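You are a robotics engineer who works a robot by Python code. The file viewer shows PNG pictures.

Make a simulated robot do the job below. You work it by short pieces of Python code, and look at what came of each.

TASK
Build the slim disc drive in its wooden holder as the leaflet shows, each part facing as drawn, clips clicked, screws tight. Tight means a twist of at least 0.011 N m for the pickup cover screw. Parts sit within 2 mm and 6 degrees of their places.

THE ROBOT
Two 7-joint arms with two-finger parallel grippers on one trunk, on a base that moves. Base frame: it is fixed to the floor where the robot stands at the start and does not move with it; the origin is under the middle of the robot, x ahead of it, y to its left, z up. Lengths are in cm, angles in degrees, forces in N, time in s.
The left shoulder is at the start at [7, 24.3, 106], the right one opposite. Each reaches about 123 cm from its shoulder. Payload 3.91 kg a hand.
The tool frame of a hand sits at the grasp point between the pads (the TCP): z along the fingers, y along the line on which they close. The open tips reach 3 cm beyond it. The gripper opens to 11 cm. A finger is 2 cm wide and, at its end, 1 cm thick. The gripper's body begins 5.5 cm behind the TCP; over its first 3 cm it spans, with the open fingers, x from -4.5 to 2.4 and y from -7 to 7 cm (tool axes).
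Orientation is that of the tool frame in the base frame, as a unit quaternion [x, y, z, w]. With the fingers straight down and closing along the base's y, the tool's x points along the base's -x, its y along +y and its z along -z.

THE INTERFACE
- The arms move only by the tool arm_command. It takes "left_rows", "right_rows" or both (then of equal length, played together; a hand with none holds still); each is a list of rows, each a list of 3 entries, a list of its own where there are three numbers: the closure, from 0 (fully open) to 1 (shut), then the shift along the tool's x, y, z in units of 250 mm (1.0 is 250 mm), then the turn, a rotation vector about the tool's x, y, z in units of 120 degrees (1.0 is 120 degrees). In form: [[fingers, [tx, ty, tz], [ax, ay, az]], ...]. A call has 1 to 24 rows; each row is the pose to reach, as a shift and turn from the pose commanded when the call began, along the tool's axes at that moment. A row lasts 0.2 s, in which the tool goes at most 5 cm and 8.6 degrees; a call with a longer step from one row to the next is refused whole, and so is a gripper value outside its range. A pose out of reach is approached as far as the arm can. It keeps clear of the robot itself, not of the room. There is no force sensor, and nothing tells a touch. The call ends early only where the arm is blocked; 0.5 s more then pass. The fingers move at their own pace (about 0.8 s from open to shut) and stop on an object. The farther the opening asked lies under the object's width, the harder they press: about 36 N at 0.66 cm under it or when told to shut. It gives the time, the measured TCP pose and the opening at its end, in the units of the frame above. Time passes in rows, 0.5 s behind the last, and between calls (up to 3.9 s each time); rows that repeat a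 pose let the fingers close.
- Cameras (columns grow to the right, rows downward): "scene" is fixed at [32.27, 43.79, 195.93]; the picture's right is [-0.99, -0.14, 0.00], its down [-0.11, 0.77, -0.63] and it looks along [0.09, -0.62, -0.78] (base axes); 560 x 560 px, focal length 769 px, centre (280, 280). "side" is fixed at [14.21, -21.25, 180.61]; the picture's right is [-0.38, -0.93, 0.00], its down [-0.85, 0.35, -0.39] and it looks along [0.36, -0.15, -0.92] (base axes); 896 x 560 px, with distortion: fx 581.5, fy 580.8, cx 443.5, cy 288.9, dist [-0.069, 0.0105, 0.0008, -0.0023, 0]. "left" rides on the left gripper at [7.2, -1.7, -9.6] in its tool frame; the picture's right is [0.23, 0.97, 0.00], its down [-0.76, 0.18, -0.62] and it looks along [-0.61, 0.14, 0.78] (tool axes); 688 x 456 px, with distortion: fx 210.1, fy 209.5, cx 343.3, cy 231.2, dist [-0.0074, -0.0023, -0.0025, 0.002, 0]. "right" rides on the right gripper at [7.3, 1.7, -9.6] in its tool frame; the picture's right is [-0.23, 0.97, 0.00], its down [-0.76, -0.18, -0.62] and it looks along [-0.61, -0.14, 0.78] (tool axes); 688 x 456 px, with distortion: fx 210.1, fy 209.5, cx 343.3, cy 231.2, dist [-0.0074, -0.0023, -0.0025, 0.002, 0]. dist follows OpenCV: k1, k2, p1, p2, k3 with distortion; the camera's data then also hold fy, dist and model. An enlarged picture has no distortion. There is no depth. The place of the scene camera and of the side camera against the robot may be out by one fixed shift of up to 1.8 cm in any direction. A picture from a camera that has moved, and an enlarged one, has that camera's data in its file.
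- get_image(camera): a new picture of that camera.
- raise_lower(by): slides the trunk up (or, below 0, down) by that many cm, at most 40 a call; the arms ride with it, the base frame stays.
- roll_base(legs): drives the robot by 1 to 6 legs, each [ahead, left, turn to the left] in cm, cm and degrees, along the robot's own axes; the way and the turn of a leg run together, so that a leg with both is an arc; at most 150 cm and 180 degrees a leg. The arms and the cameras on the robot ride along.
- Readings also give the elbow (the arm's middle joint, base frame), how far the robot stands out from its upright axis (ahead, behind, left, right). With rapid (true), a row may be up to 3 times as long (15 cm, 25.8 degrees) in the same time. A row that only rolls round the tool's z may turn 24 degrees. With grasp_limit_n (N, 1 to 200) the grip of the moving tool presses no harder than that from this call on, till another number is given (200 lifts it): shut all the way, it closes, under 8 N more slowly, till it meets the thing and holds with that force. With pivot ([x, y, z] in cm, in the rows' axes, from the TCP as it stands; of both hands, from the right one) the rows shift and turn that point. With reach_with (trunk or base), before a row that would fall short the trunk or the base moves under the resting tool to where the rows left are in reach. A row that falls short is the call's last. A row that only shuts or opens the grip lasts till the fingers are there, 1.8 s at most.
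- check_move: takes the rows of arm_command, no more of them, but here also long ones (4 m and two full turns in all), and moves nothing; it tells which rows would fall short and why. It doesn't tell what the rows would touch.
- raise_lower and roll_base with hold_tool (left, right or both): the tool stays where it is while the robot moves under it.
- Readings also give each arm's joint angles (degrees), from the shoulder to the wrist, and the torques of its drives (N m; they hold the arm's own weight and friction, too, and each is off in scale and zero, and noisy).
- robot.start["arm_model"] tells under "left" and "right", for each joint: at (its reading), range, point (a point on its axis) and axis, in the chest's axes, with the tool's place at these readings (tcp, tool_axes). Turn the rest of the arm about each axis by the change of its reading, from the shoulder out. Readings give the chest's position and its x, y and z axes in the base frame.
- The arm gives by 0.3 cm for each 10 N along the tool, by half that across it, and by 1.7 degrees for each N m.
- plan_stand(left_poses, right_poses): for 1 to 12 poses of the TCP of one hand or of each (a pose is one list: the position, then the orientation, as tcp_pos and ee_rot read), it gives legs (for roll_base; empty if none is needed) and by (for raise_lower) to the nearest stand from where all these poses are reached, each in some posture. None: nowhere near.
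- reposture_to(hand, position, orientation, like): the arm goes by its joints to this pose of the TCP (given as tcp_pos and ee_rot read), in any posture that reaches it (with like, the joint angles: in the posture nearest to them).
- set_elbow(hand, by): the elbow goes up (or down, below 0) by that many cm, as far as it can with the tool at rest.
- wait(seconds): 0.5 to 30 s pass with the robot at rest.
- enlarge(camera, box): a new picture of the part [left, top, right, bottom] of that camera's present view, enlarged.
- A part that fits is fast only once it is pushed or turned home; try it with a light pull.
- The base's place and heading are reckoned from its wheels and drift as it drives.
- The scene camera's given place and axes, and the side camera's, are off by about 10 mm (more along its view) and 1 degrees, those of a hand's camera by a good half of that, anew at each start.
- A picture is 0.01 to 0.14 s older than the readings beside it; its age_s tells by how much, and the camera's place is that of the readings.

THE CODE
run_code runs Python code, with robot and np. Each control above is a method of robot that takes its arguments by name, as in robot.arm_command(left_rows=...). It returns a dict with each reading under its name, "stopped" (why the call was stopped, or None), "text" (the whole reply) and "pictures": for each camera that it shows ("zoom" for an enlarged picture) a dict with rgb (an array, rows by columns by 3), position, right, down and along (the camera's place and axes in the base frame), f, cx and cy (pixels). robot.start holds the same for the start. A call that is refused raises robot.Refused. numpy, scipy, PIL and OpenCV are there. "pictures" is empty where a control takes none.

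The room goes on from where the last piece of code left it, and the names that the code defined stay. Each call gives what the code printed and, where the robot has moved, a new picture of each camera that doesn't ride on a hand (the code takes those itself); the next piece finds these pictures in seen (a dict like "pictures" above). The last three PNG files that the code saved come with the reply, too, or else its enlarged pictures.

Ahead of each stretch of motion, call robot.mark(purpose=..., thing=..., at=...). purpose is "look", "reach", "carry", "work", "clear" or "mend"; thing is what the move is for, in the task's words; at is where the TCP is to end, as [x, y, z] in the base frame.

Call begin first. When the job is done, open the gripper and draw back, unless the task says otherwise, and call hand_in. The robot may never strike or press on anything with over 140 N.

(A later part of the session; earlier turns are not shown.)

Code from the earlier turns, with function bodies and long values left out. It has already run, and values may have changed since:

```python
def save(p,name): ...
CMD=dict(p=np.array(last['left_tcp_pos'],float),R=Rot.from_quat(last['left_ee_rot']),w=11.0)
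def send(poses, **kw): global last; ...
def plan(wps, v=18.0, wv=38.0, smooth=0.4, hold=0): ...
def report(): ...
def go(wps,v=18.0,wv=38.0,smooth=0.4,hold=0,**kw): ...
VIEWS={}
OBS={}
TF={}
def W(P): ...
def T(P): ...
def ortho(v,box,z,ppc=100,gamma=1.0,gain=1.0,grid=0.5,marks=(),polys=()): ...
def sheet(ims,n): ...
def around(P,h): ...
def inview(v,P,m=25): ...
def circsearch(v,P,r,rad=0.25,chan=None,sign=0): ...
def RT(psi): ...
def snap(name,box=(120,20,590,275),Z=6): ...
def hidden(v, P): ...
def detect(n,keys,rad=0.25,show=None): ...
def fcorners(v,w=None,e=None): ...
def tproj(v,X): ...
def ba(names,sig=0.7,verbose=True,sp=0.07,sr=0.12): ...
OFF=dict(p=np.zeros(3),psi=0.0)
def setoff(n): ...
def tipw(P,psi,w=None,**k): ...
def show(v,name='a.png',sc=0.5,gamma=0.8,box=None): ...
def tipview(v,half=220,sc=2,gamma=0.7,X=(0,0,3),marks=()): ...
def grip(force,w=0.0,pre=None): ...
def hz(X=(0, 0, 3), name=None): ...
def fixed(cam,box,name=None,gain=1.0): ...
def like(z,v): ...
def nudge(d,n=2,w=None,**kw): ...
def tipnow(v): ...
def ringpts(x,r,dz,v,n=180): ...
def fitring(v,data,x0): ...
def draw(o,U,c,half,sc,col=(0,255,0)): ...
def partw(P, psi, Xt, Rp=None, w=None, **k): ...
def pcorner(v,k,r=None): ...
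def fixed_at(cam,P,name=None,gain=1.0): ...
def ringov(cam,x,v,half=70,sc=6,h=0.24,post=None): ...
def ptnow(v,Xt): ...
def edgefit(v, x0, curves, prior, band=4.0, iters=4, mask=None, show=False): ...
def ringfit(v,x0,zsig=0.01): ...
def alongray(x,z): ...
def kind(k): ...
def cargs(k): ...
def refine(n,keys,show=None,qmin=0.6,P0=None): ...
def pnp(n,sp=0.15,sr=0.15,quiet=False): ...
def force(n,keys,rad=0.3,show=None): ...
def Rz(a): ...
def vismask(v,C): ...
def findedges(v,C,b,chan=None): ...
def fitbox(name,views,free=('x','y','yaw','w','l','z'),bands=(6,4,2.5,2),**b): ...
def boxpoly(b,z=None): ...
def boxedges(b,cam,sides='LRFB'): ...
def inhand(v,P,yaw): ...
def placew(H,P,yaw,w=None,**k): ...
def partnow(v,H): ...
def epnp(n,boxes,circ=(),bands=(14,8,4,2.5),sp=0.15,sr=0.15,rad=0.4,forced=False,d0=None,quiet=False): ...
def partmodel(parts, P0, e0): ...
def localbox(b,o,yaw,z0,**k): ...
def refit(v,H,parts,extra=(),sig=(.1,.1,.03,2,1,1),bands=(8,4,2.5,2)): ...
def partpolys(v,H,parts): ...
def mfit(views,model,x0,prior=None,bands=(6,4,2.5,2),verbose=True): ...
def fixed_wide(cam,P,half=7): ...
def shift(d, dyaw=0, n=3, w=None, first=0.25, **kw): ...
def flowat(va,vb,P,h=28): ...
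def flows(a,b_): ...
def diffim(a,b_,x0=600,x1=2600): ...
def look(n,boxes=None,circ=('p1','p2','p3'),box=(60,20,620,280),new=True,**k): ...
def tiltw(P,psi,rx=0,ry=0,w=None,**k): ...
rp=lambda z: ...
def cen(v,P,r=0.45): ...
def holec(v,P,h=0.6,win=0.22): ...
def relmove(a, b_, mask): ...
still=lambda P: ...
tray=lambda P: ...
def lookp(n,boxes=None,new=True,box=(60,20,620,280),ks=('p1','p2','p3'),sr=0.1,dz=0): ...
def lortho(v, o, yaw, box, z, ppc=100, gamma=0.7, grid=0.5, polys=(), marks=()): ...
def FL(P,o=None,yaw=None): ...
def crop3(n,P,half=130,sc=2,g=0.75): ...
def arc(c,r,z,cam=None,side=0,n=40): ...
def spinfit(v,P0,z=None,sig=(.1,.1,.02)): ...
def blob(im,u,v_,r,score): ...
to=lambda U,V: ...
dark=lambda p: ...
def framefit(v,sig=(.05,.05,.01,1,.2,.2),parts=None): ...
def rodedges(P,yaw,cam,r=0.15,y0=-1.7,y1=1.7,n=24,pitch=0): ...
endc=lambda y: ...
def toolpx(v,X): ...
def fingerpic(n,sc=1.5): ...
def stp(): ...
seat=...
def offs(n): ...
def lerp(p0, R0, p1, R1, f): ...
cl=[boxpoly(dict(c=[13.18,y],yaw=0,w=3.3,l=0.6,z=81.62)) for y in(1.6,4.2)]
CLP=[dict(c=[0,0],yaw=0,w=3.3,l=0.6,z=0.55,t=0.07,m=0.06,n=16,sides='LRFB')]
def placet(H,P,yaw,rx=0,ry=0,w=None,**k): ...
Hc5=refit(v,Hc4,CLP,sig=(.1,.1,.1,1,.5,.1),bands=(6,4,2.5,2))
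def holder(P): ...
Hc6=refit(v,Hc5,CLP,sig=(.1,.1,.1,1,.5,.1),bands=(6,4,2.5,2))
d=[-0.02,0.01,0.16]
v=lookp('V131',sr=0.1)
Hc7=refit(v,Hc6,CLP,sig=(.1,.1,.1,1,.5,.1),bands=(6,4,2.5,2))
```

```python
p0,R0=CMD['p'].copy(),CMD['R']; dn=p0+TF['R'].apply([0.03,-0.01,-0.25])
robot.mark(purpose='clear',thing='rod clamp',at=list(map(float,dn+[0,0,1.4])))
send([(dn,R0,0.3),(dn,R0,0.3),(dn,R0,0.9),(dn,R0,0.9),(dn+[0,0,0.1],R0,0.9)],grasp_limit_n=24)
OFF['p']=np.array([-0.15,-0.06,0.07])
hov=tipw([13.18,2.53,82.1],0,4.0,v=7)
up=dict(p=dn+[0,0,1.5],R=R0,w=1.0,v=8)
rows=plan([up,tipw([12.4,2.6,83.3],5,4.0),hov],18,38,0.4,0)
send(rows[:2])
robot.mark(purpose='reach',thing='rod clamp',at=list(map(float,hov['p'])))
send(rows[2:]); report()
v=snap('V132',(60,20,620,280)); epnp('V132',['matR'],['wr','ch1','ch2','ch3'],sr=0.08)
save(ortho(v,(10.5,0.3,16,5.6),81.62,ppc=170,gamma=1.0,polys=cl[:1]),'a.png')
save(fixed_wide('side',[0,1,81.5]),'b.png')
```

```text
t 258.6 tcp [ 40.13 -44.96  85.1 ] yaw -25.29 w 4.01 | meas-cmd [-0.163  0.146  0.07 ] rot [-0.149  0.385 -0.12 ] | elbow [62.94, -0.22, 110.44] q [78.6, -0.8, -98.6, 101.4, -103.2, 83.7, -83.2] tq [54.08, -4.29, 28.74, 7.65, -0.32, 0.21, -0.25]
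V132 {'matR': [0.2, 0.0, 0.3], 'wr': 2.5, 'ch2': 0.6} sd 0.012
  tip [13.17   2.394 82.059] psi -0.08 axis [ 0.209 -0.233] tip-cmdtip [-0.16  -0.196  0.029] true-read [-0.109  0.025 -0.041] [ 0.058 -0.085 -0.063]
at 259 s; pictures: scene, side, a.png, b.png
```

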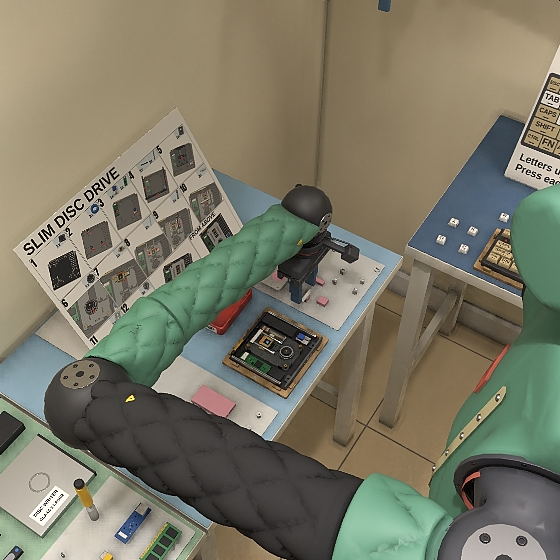

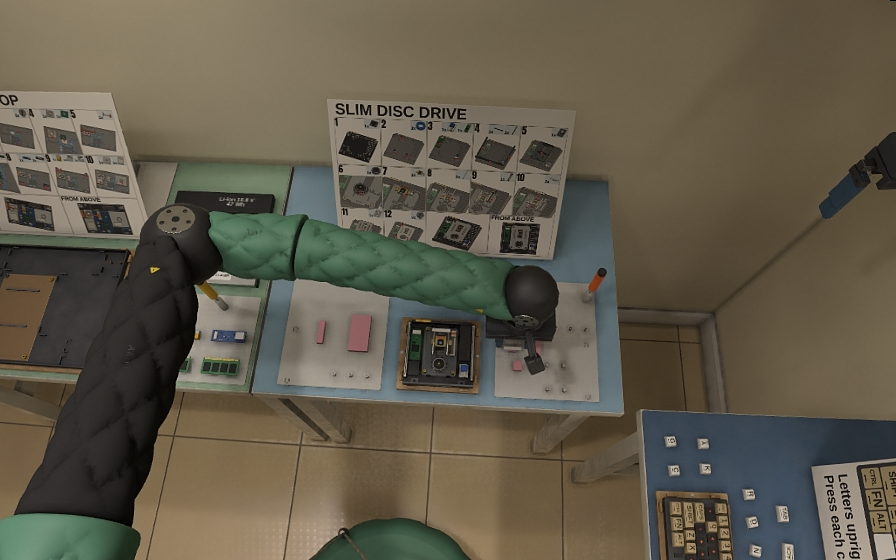

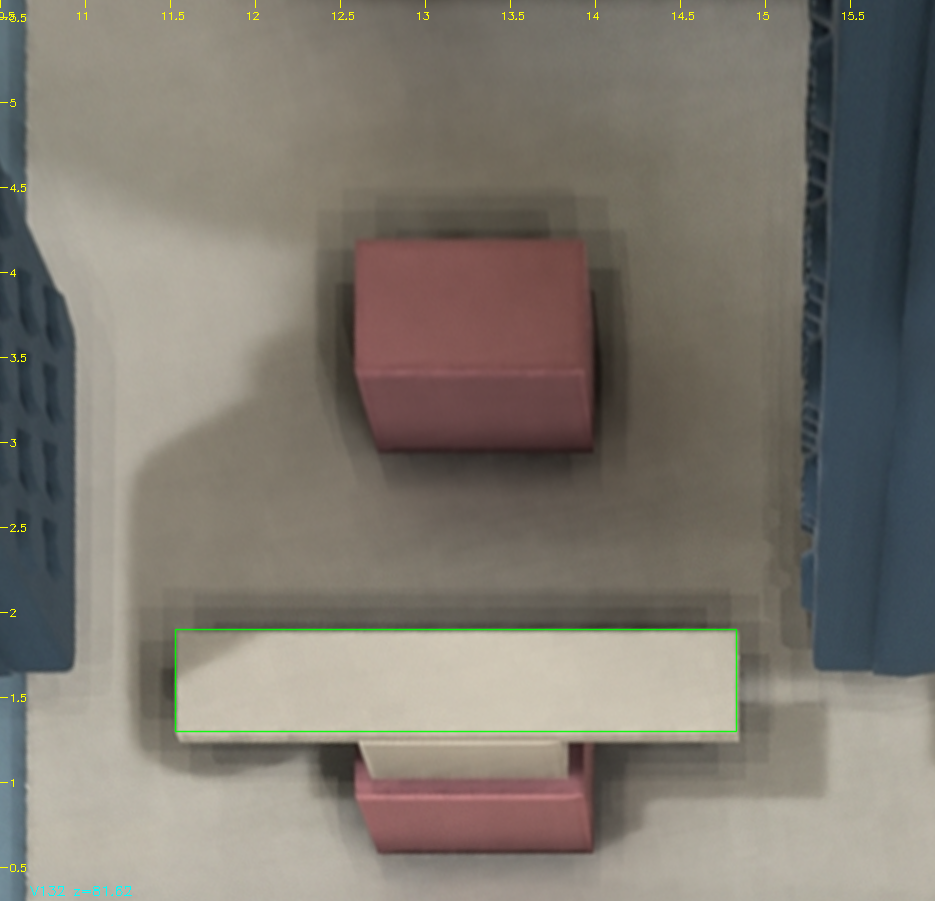

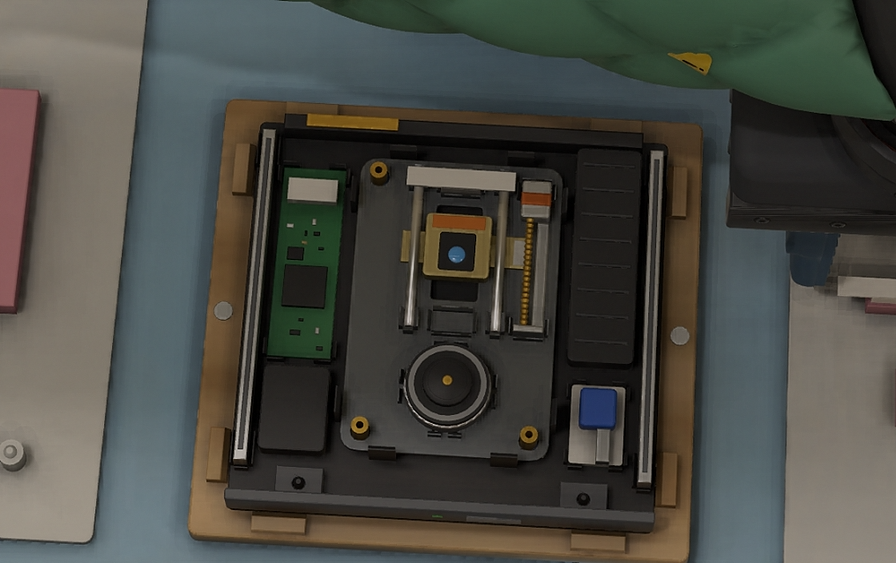

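```python
d=np.array([0.0,0.10,-0.61]); p0=CMD['p'].copy(); R0=CMD['R']
robot.mark(purpose='reach',thing='rod clamp',at=list(map(float,p0+TF['R'].apply(d))))
rows=[(p0+TF['R'].apply([d[0],d[1],d[2]*f]),R0,w) for f,w in((0.45,4.0),(0.85,3.9),(1,3.7),(1,3.5),(1,2.9),(1,2.9),(1,2.9))]
send(rows,grasp_limit_n=22); report()
v=snap('V133',(60,20,620,280)); epnp('V133',['matR'],['wr','ch1','ch2','ch3'],sr=0.08)
Hf=inhand(v,[13.18,1.6,81.07],0)
Hf=refit(v,Hf,CLP,sig=(.1,.1,.005,1,.1,.1),bands=(8,4,2.5,2)); print(partnow(v,Hf),Hf[0])
save(ortho(v,(10.5,0.3,16,5.6),81.62,ppc=170,gamma=1.0,polys=cl[:1]),'a.png')
```

```text
t 260.8 tcp [ 40.34 -44.91  84.55] yaw -25.29 w 3.2 | meas-cmd [-0.043  0.238  0.13 ] rot [-0.025 -0.112 -0.12 ] | elbow [63.04, -0.24, 110.53] q [78.5, -0.8, -99.1, 101.2, -103.8, 83.3, -83.1] tq [54.08, -4.28, 28.84, 8.45, -0.26, 0.47, -0.34]
V133 {'matR': [0.2, 0.0, 0.1], 'wr': 2.5, 'ch2': 0.4} sd 0.012
  tip [13.152  2.552 81.511] psi -0.05 axis [0.123 0.202] tip-cmdtip [-0.178 -0.138  0.091] true-read [ 0.013 -0.008 -0.039] [-0.172 -0.019 -0.035]
  fit [-0.031 -0.003  0.001  0.584  0.003  0.007] n 34 med 0.34
(array([13.149,  1.597, 81.071]), array([0.584, 0.003, 0.007])) [0.957 0.003 3.437]
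at 261 s; pictures: scene, side, a.png
```

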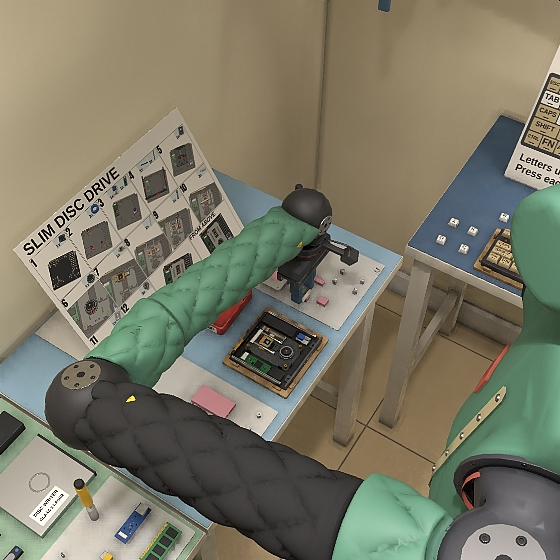

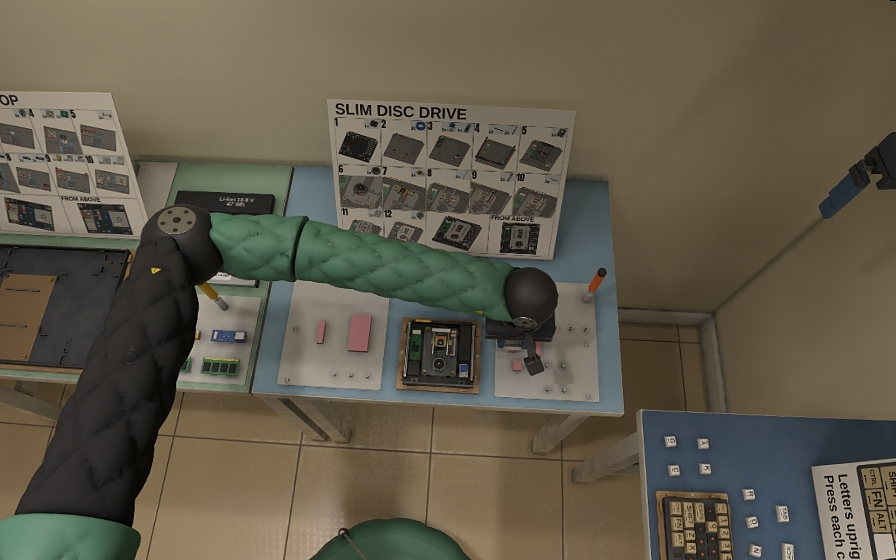

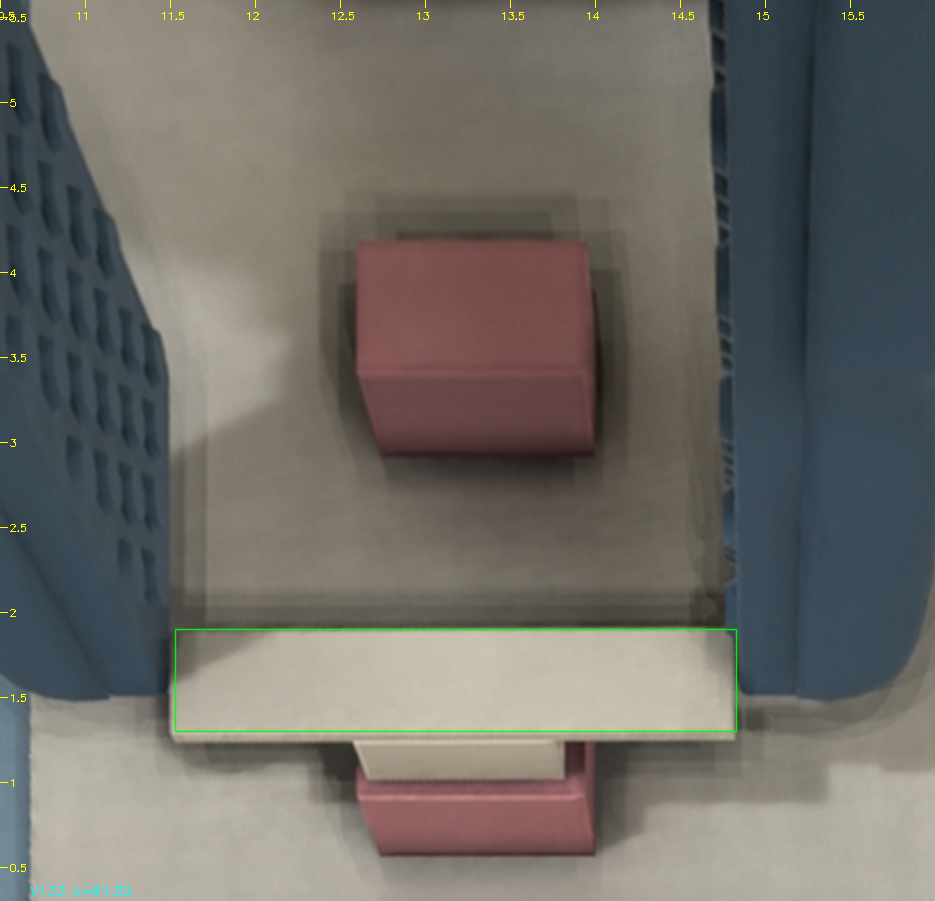

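```python
CLP2=[dict(c=[0,0],yaw=0,w=3.3,l=0.6,z=0.55,t=0.07,m=0.35,n=20,sides='B'),dict(c=[0,0],yaw=0,w=1.2,l=0.6,z=0.0,t=0.0,m=0.1,n=12,sides='F'),dict(c=[0,-0.2],yaw=0,w=3.3,l=0.2,z=0.55,t=0.07,m=0.02,n=6,sides='LR')]
Hf=inhand(VIEWS['V133'],[13.155,1.6,81.07],0.1)
Hf=refit(VIEWS['V133'],Hf,CLP2,sig=(.1,.1,.005,1,.1,.1),bands=(3,2)); print(partnow(VIEWS['V133'],Hf),Hf[0])
OFF['p']=np.array([-0.19,-0.12,0.07])
hov=placew(Hf,[-0.01,-0.1,81.72],0,v=6)
robot.mark(purpose='carry',thing='rod clamp',at=list(map(float,hov['p'])))
go([placew(Hf,[13.14,1.6,82.2],0,v=7),placew(Hf,[11.5,1.4,83.1],0),placew(Hf,[0.8,0,83.0],0),placew(Hf,[0.02,-0.1,82.4],0,v=8),hov],hold=1)
v=lookp('V134',sr=0.05); print([k for k in OBS if k[0]=='V134'])
Hf2=refit(v,Hf,CLP2,sig=(.1,.1,.005,1,.1,.1),bands=(3,2)); print(partnow(v,Hf2),Hf2[0])
xf=framefit(v)
seat=[boxpoly(dict(c=[2.3,2.0],yaw=0,w=1.0,l=4.9,z=81.5)),boxpoly(dict(c=[0.0,-0.1],yaw=0,w=1.3,l=0.7,z=81.5)),boxpoly(dict(c=[0.0,4.3],yaw=0,w=1.3,l=0.7,z=81.5))]
save(ortho(v,(-3.3,-4.3,3.5,5.5),81.5,ppc=120,gamma=0.6,polys=seat),'a.png')
```

```text
fit [-0.005 -0.001  0.001  0.237  0.006 -0.008] n 41 med 0.23
(array([13.15 ,  1.599, 81.071]), array([ 0.337,  0.006, -0.008])) [0.954 0.002 3.437]
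t 263.0 tcp [ 44.49 -32.46  85.19] yaw -25.29 w 3.2 | meas-cmd [0.056 0.058 0.1  ] rot [0.18  0.023 0.272] | elbow [66.87, 12.22, 111.54] q [79.1, 13.0, -99.9, 114.4, -105.6, 83.0, -83.6] tq [54.53, -2.58, 28.97, 9.84, -0.26, 0.31, -0.36]
V134 {'gold': [0.8, 0.5, 0.5], 'railL': [0.3, 0.3, 0.2], 'railR': [0.3, 0.3, 0.4, 0.3], 'bezS': [1.2, 0.6], 'lugR': [0.1, 0.4, 0.4], 'lugL': [None, 1.0, None], 'lever2': [0.8, 0.6, 0.6], 'p2': 0.6, 'p3': 0.4} sd 0.004
  tip [ 0.07   1.001 82.072] psi 0.04 axis [0.162 0.337] tip-cmdtip [-0.116  0.028 -0.018] true-read [-0.041 -0.004 -0.118] [-0.266 -0.124  0.06 ]
[('V134', 'p2'), ('V134', 'p3')]
  fit [-0.006  0.002  0.001 -0.044  0.    -0.011] n 37 med 0.43
(array([ 0.064,  0.052, 81.631]), array([ 0.388, -0.034,  0.116])) [0.951 0.008 3.436]
  fit [ 0.026 -0.014 -0.009 -0.248 -0.069  0.081] n 57 med 0.22
at 263 s; pictures: scene, side, a.png
```

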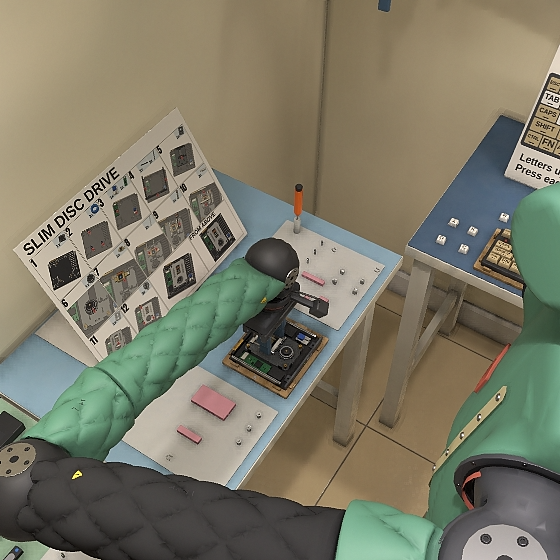

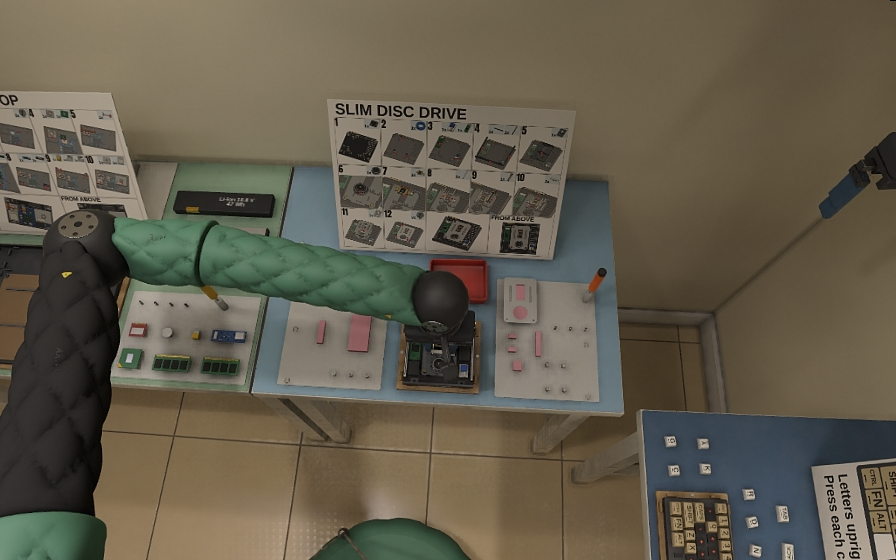

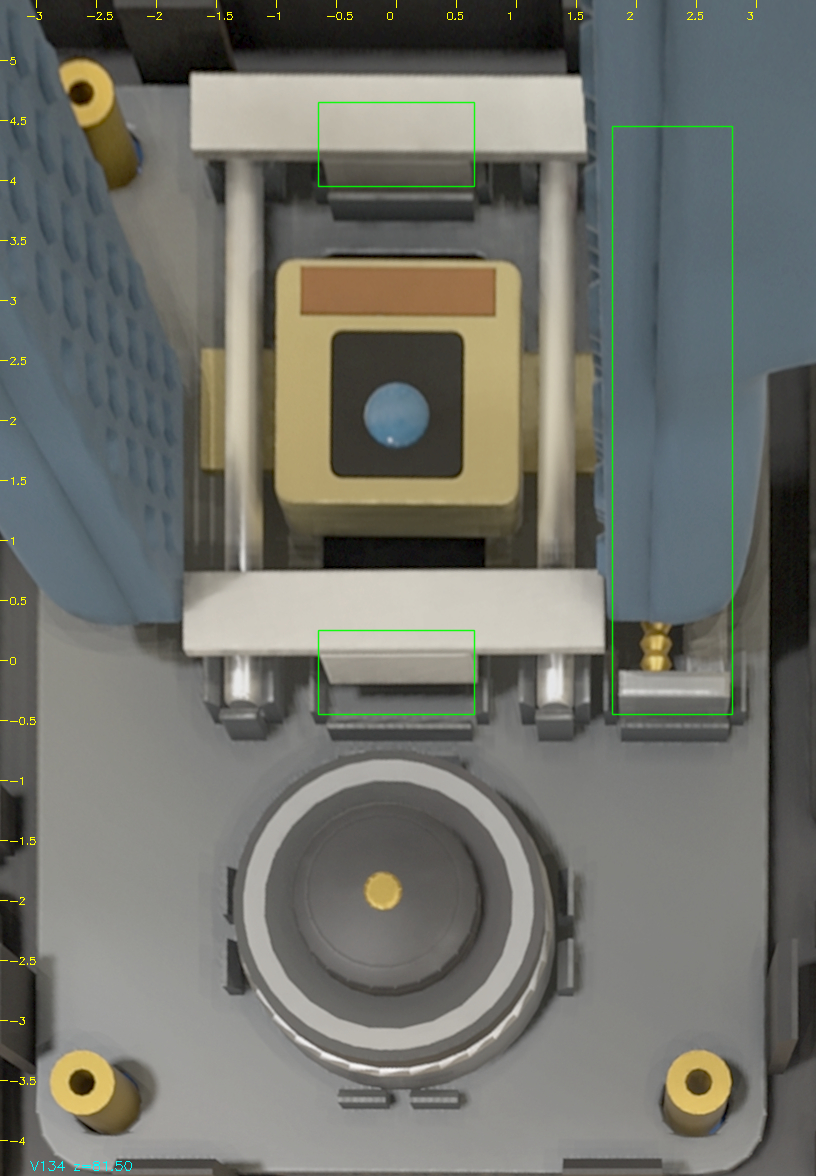

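```python
d=[-0.02,-0.14,-0.31]
robot.mark(purpose='carry',thing='rod clamp',at=list(map(float,CMD['p']+TF['R'].apply(d))))
shift(d,-0.2,n=5,first=0.05)
v=lookp('V135',sr=0.05)
Hf3=refit(v,Hf2,CLP2,sig=(.1,.1,.005,1,.1,.1),bands=(3,2)); print(partnow(v,Hf3),Hf3[0])
xf=framefit(v,sig=(.05,.05,.05,1,2,2))
save(ortho(v,(-3.3,-4.3,3.5,5.5),81.5,ppc=120,gamma=0.6,polys=seat),'a.png')
```

```text
t 264.1 tcp [ 44.34 -32.31  84.96] yaw -25.88 w 3.2 | meas-cmd [0.024 0.13  0.18 ] rot [-0.068 -0.039 -0.112] | elbow [66.62, 12.48, 111.28] q [79.0, 13.0, -100.1, 114.5, -105.8, 83.0, -83.8] tq [55.06, -3.25, 27.59, 8.52, -0.3, 0.24, -0.51]
V135 pnp {'p1': 0.8, 'p2': 0.1, 'p3': 0.4} true-read [-0.003 -0.026 -0.111] [-0.012 -0.005  0.076]
  tip [ 0.037  0.775 81.849] psi -0.53 axis [  0.179   0.261 -57.299] tip-cmdtip [-0.129 -0.057  0.069]
  fit [-0.     0.005 -0.    -0.104  0.     0.009] n 37 med 0.21
(array([ 0.021, -0.17 , 81.408]), array([-0.285, -0.049,  0.05 ])) [0.946 0.009 3.436]
  fit [ 0.029 -0.021 -0.005 -0.295 -0.393  0.148] n 57 med 0.22
at 264 s; pictures: scene, side, a.png
```

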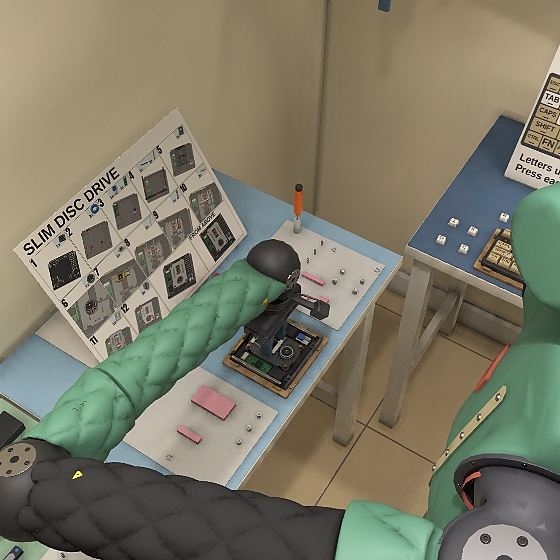

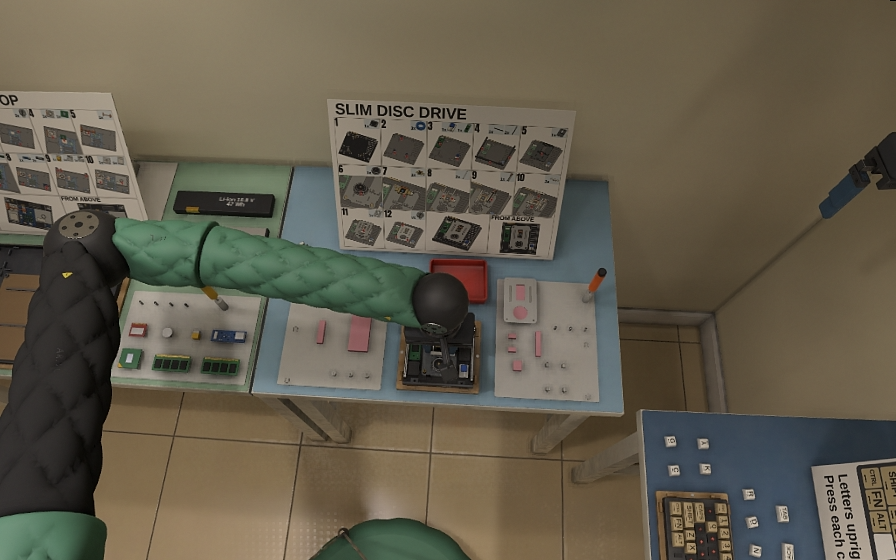

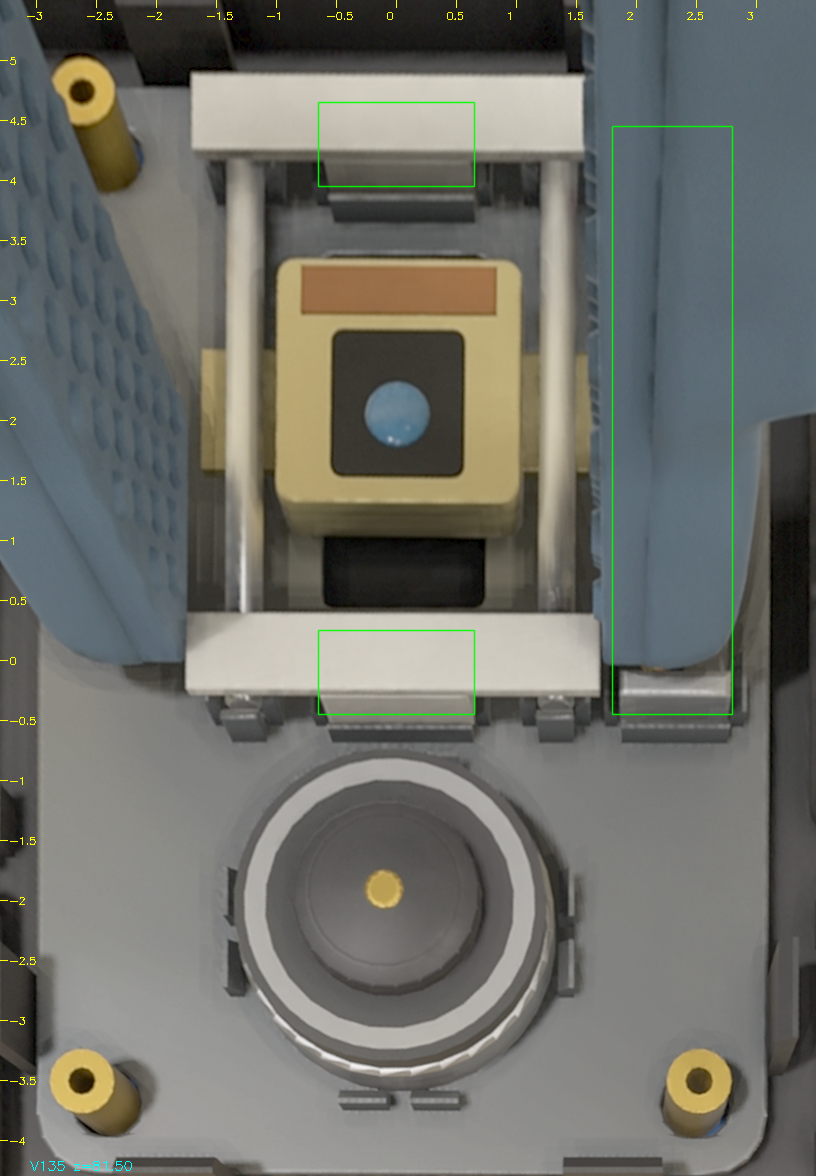

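```python
p0,R0=CMD['p'].copy(),CMD['R']; R1=Rz(0.15)*R0
robot.mark(purpose='work',thing='rod clamp',at=list(map(float,p0+TF['R'].apply([0,0.04,-0.17]))))
send([(p0+TF['R'].apply([0,0.045,z]),R1,2.9) for z in(-0.08,-0.25,-0.5,-0.72)]); report()
v=lookp('V136',sr=0.05)
Hf4=refit(v,Hf3,CLP2,sig=(.1,.1,.1,1,.5,3),bands=(5,3,2)); print(partnow(v,Hf4),Hf4[0])
xf=framefit(v,sig=(.05,.05,.05,1,2,2))
save(ortho(v,(-3.3,-4.3,3.5,5.5),81.5,ppc=120,gamma=0.6,polys=seat),'a.png')
```

```text
t 265.2 tcp [ 44.2  -32.31  84.76] yaw -25.77 w 3.2 | meas-cmd [-0.157  0.15   0.7  ] rot [-0.129  0.21  -0.151] | elbow [66.82, 12.45, 110.96] q [78.8, 13.1, -100.2, 114.5, -106.0, 82.6, -84.0] tq [45.35, -2.56, 19.37, 8.63, 0.16, 0.19, -0.48]
V136 pnp {'p1': 0.3, 'p2': 0.4, 'p3': 0.4} true-read [-0.081  0.11  -0.129] [ 0.02   0.009 -0.014]
  tip [ 0.027  0.775 81.631] psi -0.51 axis [  0.326   0.093 -57.299] tip-cmdtip [-0.139 -0.102  0.571]
  fit [-0.02   0.046 -0.01   0.057 -0.039 -0.122] n 19 med 0.3
(array([-0.008, -0.125, 81.183]), array([-0.207, -0.235, -0.239])) [0.901 0.029 3.446]
  fit [ 0.026 -0.031  0.017 -0.111  2.06  -1.597] n 63 med 0.21
at 265 s; pictures: scene, side, a.png
```

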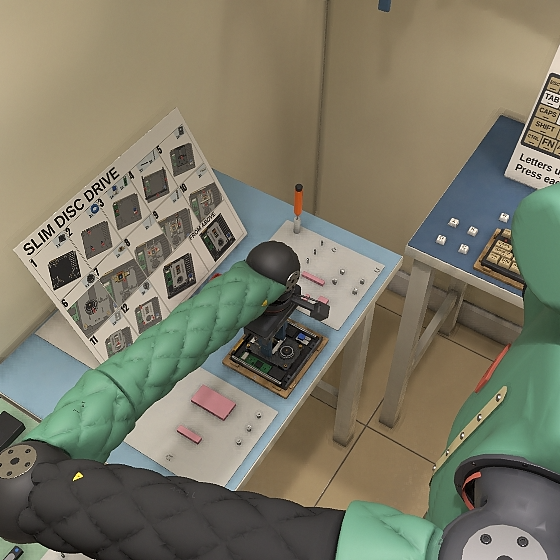

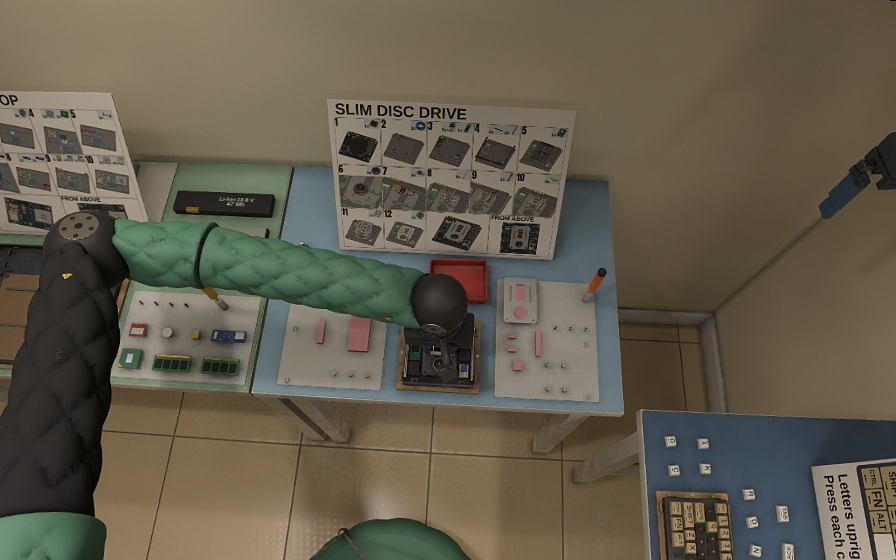

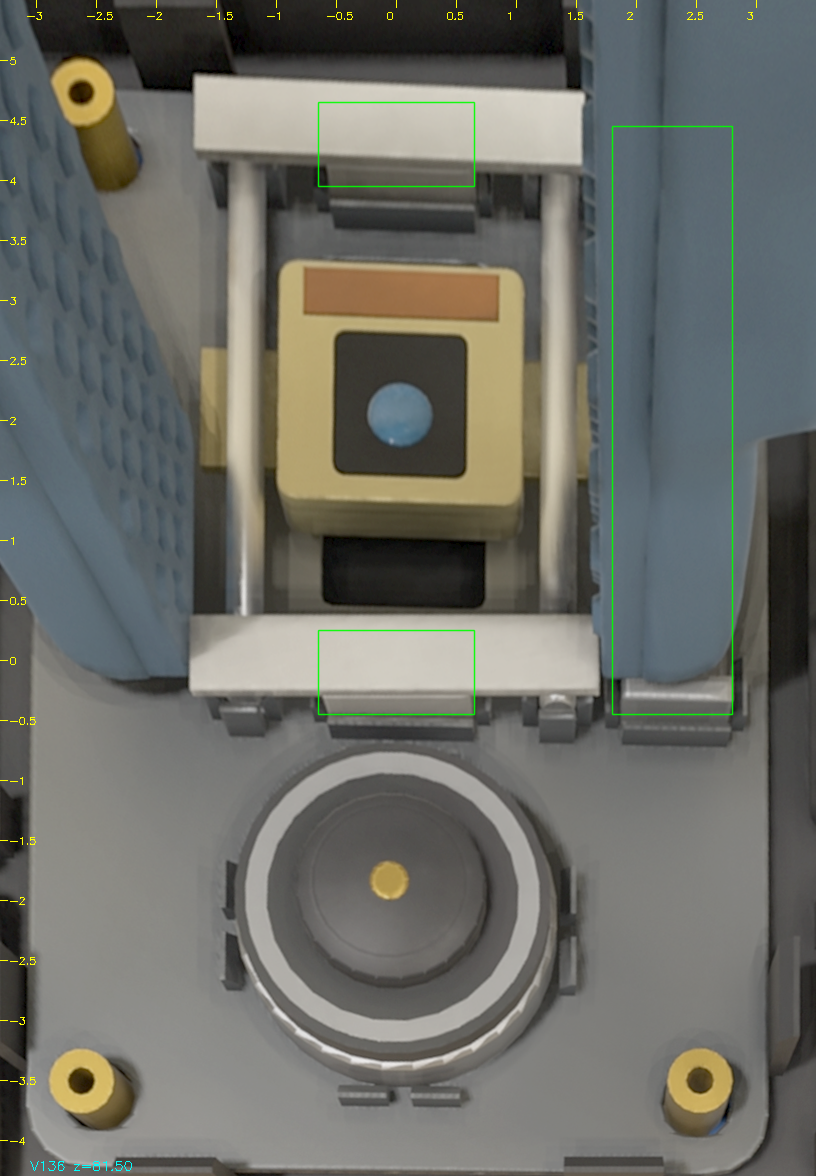

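```python
save(np.vstack([ortho(VIEWS[n],(-2.2,-0.9,3.0,0.8),81.8,ppc=260,gamma=0.8,grid=0.2) for n in('V135','V136')]),'a.png')
for n,z0 in(('V135',81.96),('V136',81.85)):
    fitbox('tmp',[n],c=[0.0,-0.1],yaw=0,w=3.31,l=0.6,z=z0,t=0.07,m=0.03,n=14,sides='LRFB',free=('x','y','yaw','z'),bands=(8,4,2.5,2))
    print(T(VIEWS[n]['position']))
```

```text
tmp  fit [-0.059  0.014 -0.206 81.641] n 41 med 0.25
[ 1.787 -7.033 94.304]
tmp  fit [-0.069  0.189  0.083 81.316] n 34 med 0.22
[ 1.747 -6.996 94.114]
at 265 s; pictures: a.png
```

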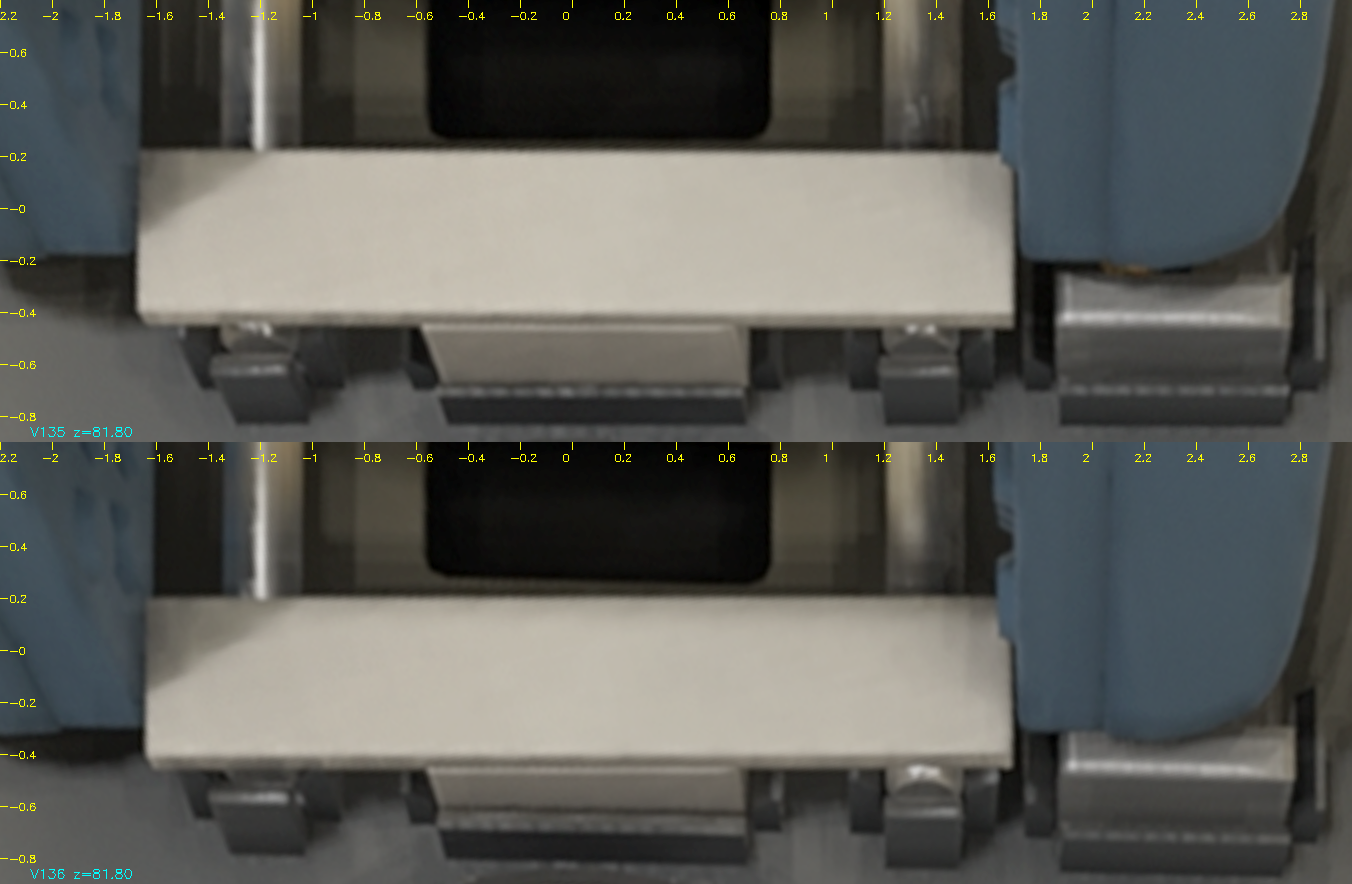

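```python
p0,R0=CMD['p'].copy(),CMD['R']
robot.mark(purpose='work',thing='rod clamp',at=list(map(float,p0+TF['R'].apply([0,-0.02,0.83]))))
send([(p0+TF['R'].apply([0,-0.02,z]),R0,2.9) for z in(0.3,0.55,0.72,0.83)]); report()
v=lookp('V137',sr=0.05)
xf=framefit(v,sig=(.05,.05,.2,1,2,2))
save(ortho(v,(-3.3,-4.3,3.5,5.5),81.5,ppc=120,gamma=0.6,polys=seat),'a.png')
save(np.vstack([ortho(VIEWS[n],(-2.2,-0.9,3.0,0.8),81.8,ppc=260,gamma=0.8,grid=0.2) for n in('V136','V137')]),'b.png')
flows('V136','V137')
```

```text
t 266.3 tcp [ 44.35 -32.27  84.85] yaw -25.77 w 3.2 | meas-cmd [ 0.011  0.181 -0.04 ] rot [-0.093 -0.151 -0.151] | elbow [66.79, 12.67, 111.51] q [79.0, 13.1, -100.2, 114.7, -106.0, 82.9, -83.7] tq [52.58, -2.29, 28.31, 10.77, 0.12, 0.23, -0.27]
V137 {'gold': [0.6, 0.5, 0.5], 'railL': [0.3, 0.2, 0.2], 'railR': [0.3, 0.2, 0.1, 0.3], 'bezS': [0.8, 0.5], 'lugR': [0.9, 0.2, 0.7], 'lugL': [0.4, 0.4, None], 'lever2': [0.7, 0.6, 0.7], 'p2': 0.6, 'p3': 0.5} sd 0.003
  tip [-0.01   0.75  81.839] psi -0.56 axis [0.175 0.462] tip-cmdtip [-0.176 -0.108 -0.051] true-read [-0.01  -0.053 -0.011] [-0.055 -0.06  -0.067]
  fit [-0.004  0.007 -0.021 -0.163  1.476  0.118] n 48 med 0.22
V136 V137 {'p1': [-3.8, -10.0], 'p2': [-8.9, -5.5], 'p3': [-2.2, -3.3], 'latch': [1.3, -4.2], 'lug': [-0.5, 0.2], 'wr': [2.2, -5.5], 'wl': [-10.1, -9.6], 'cleatFR': [2.9, 1.1], 'rail': [-14.6, -5.9], 'lugL': [-12.8, -3.8], 'peg': [-16.9, -13.0], 'chip': [-7.1, -9.1], 'pcbF': [-8.3, -8.4], 'guide': [-2.1, -6.6], 'rib': [2.1, -5.3], 'lever': [0.5, -1.3], 'plateF': [0.0, -1.5], 'ftab': [-0.7, -3.9], 'fwin': [0.9, -0.2], 'fback': [1.9, 5.7], 'hub': [1.0, -6.2], 'lens': [1.1, 1.6], 'fsock': [0.8, -1.8], 'rodF': [1.2, -1.9]}
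at 266 s; pictures: scene, side, a.png, b.png
```

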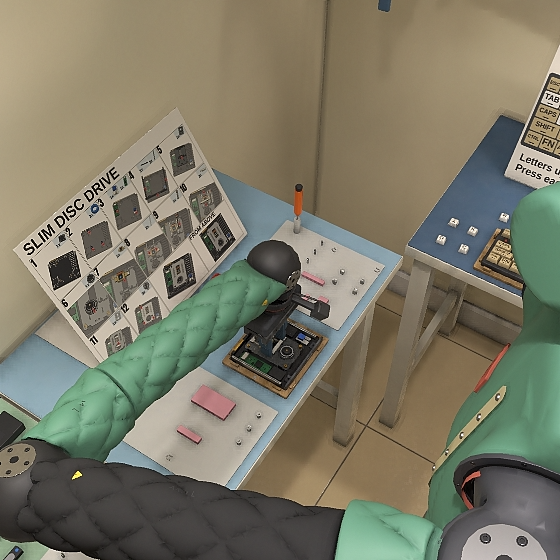

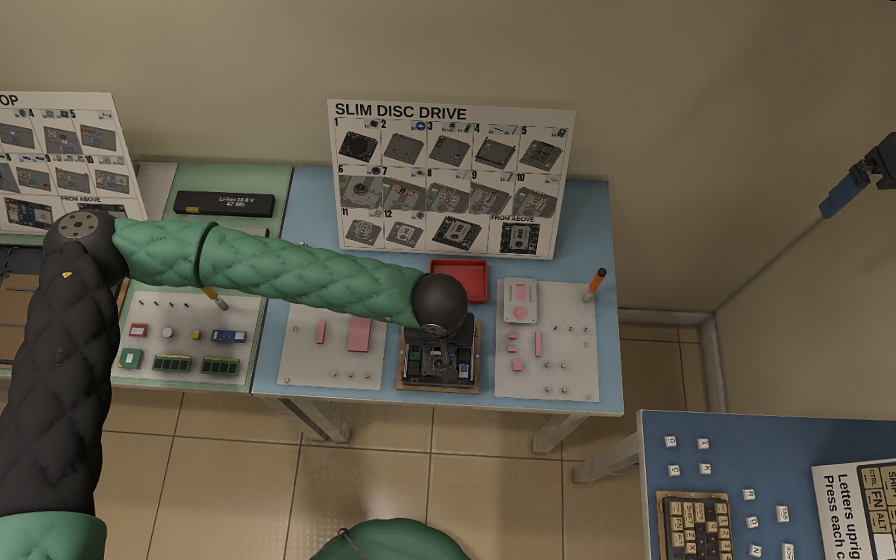

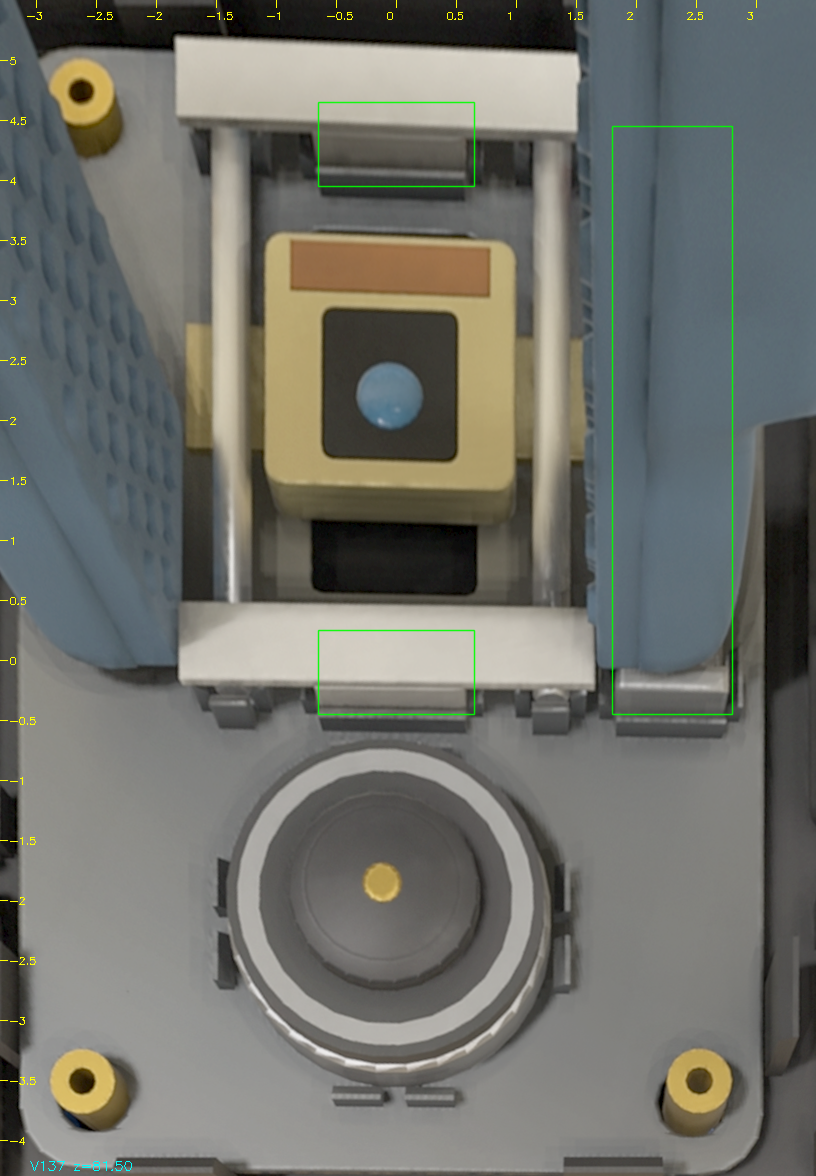

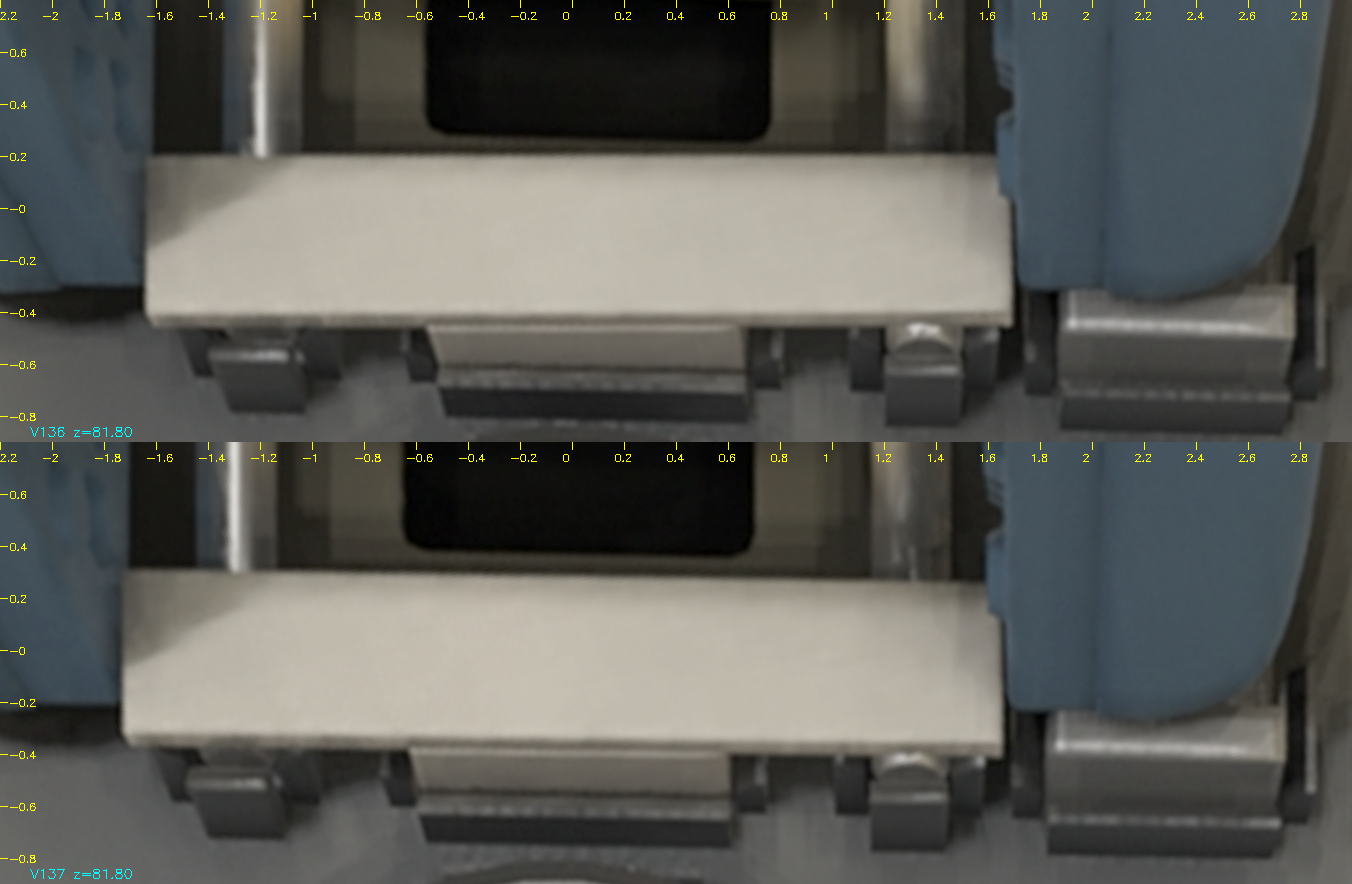

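```python
vs=['V63s','V83s','V93s','V114','V124','V132','V133','V73s']
ims=[ortho(VIEWS[n],(9.5,5,19.5,17.5),81.16,ppc=38,gamma=1.0,grid=1) for n in vs]
save(sheet(ims,4),'a.png')
fitbox('cov',['V63s','V83s','V93s','V114','V124','V125','V132','V133'],c=[14.59,11.4],yaw=0,w=6.2,l=9.2,z=81.16,t=0.08,m=0.7,n=30,free=('x','y','yaw','w','l','z','t'),bands=(5,3,2))
```

```text
cov  fit [14.583 11.397 -0.002  6.168  9.183 81.201  0.141] n 371 med 0.21
at 266 s; pictures: a.png
```

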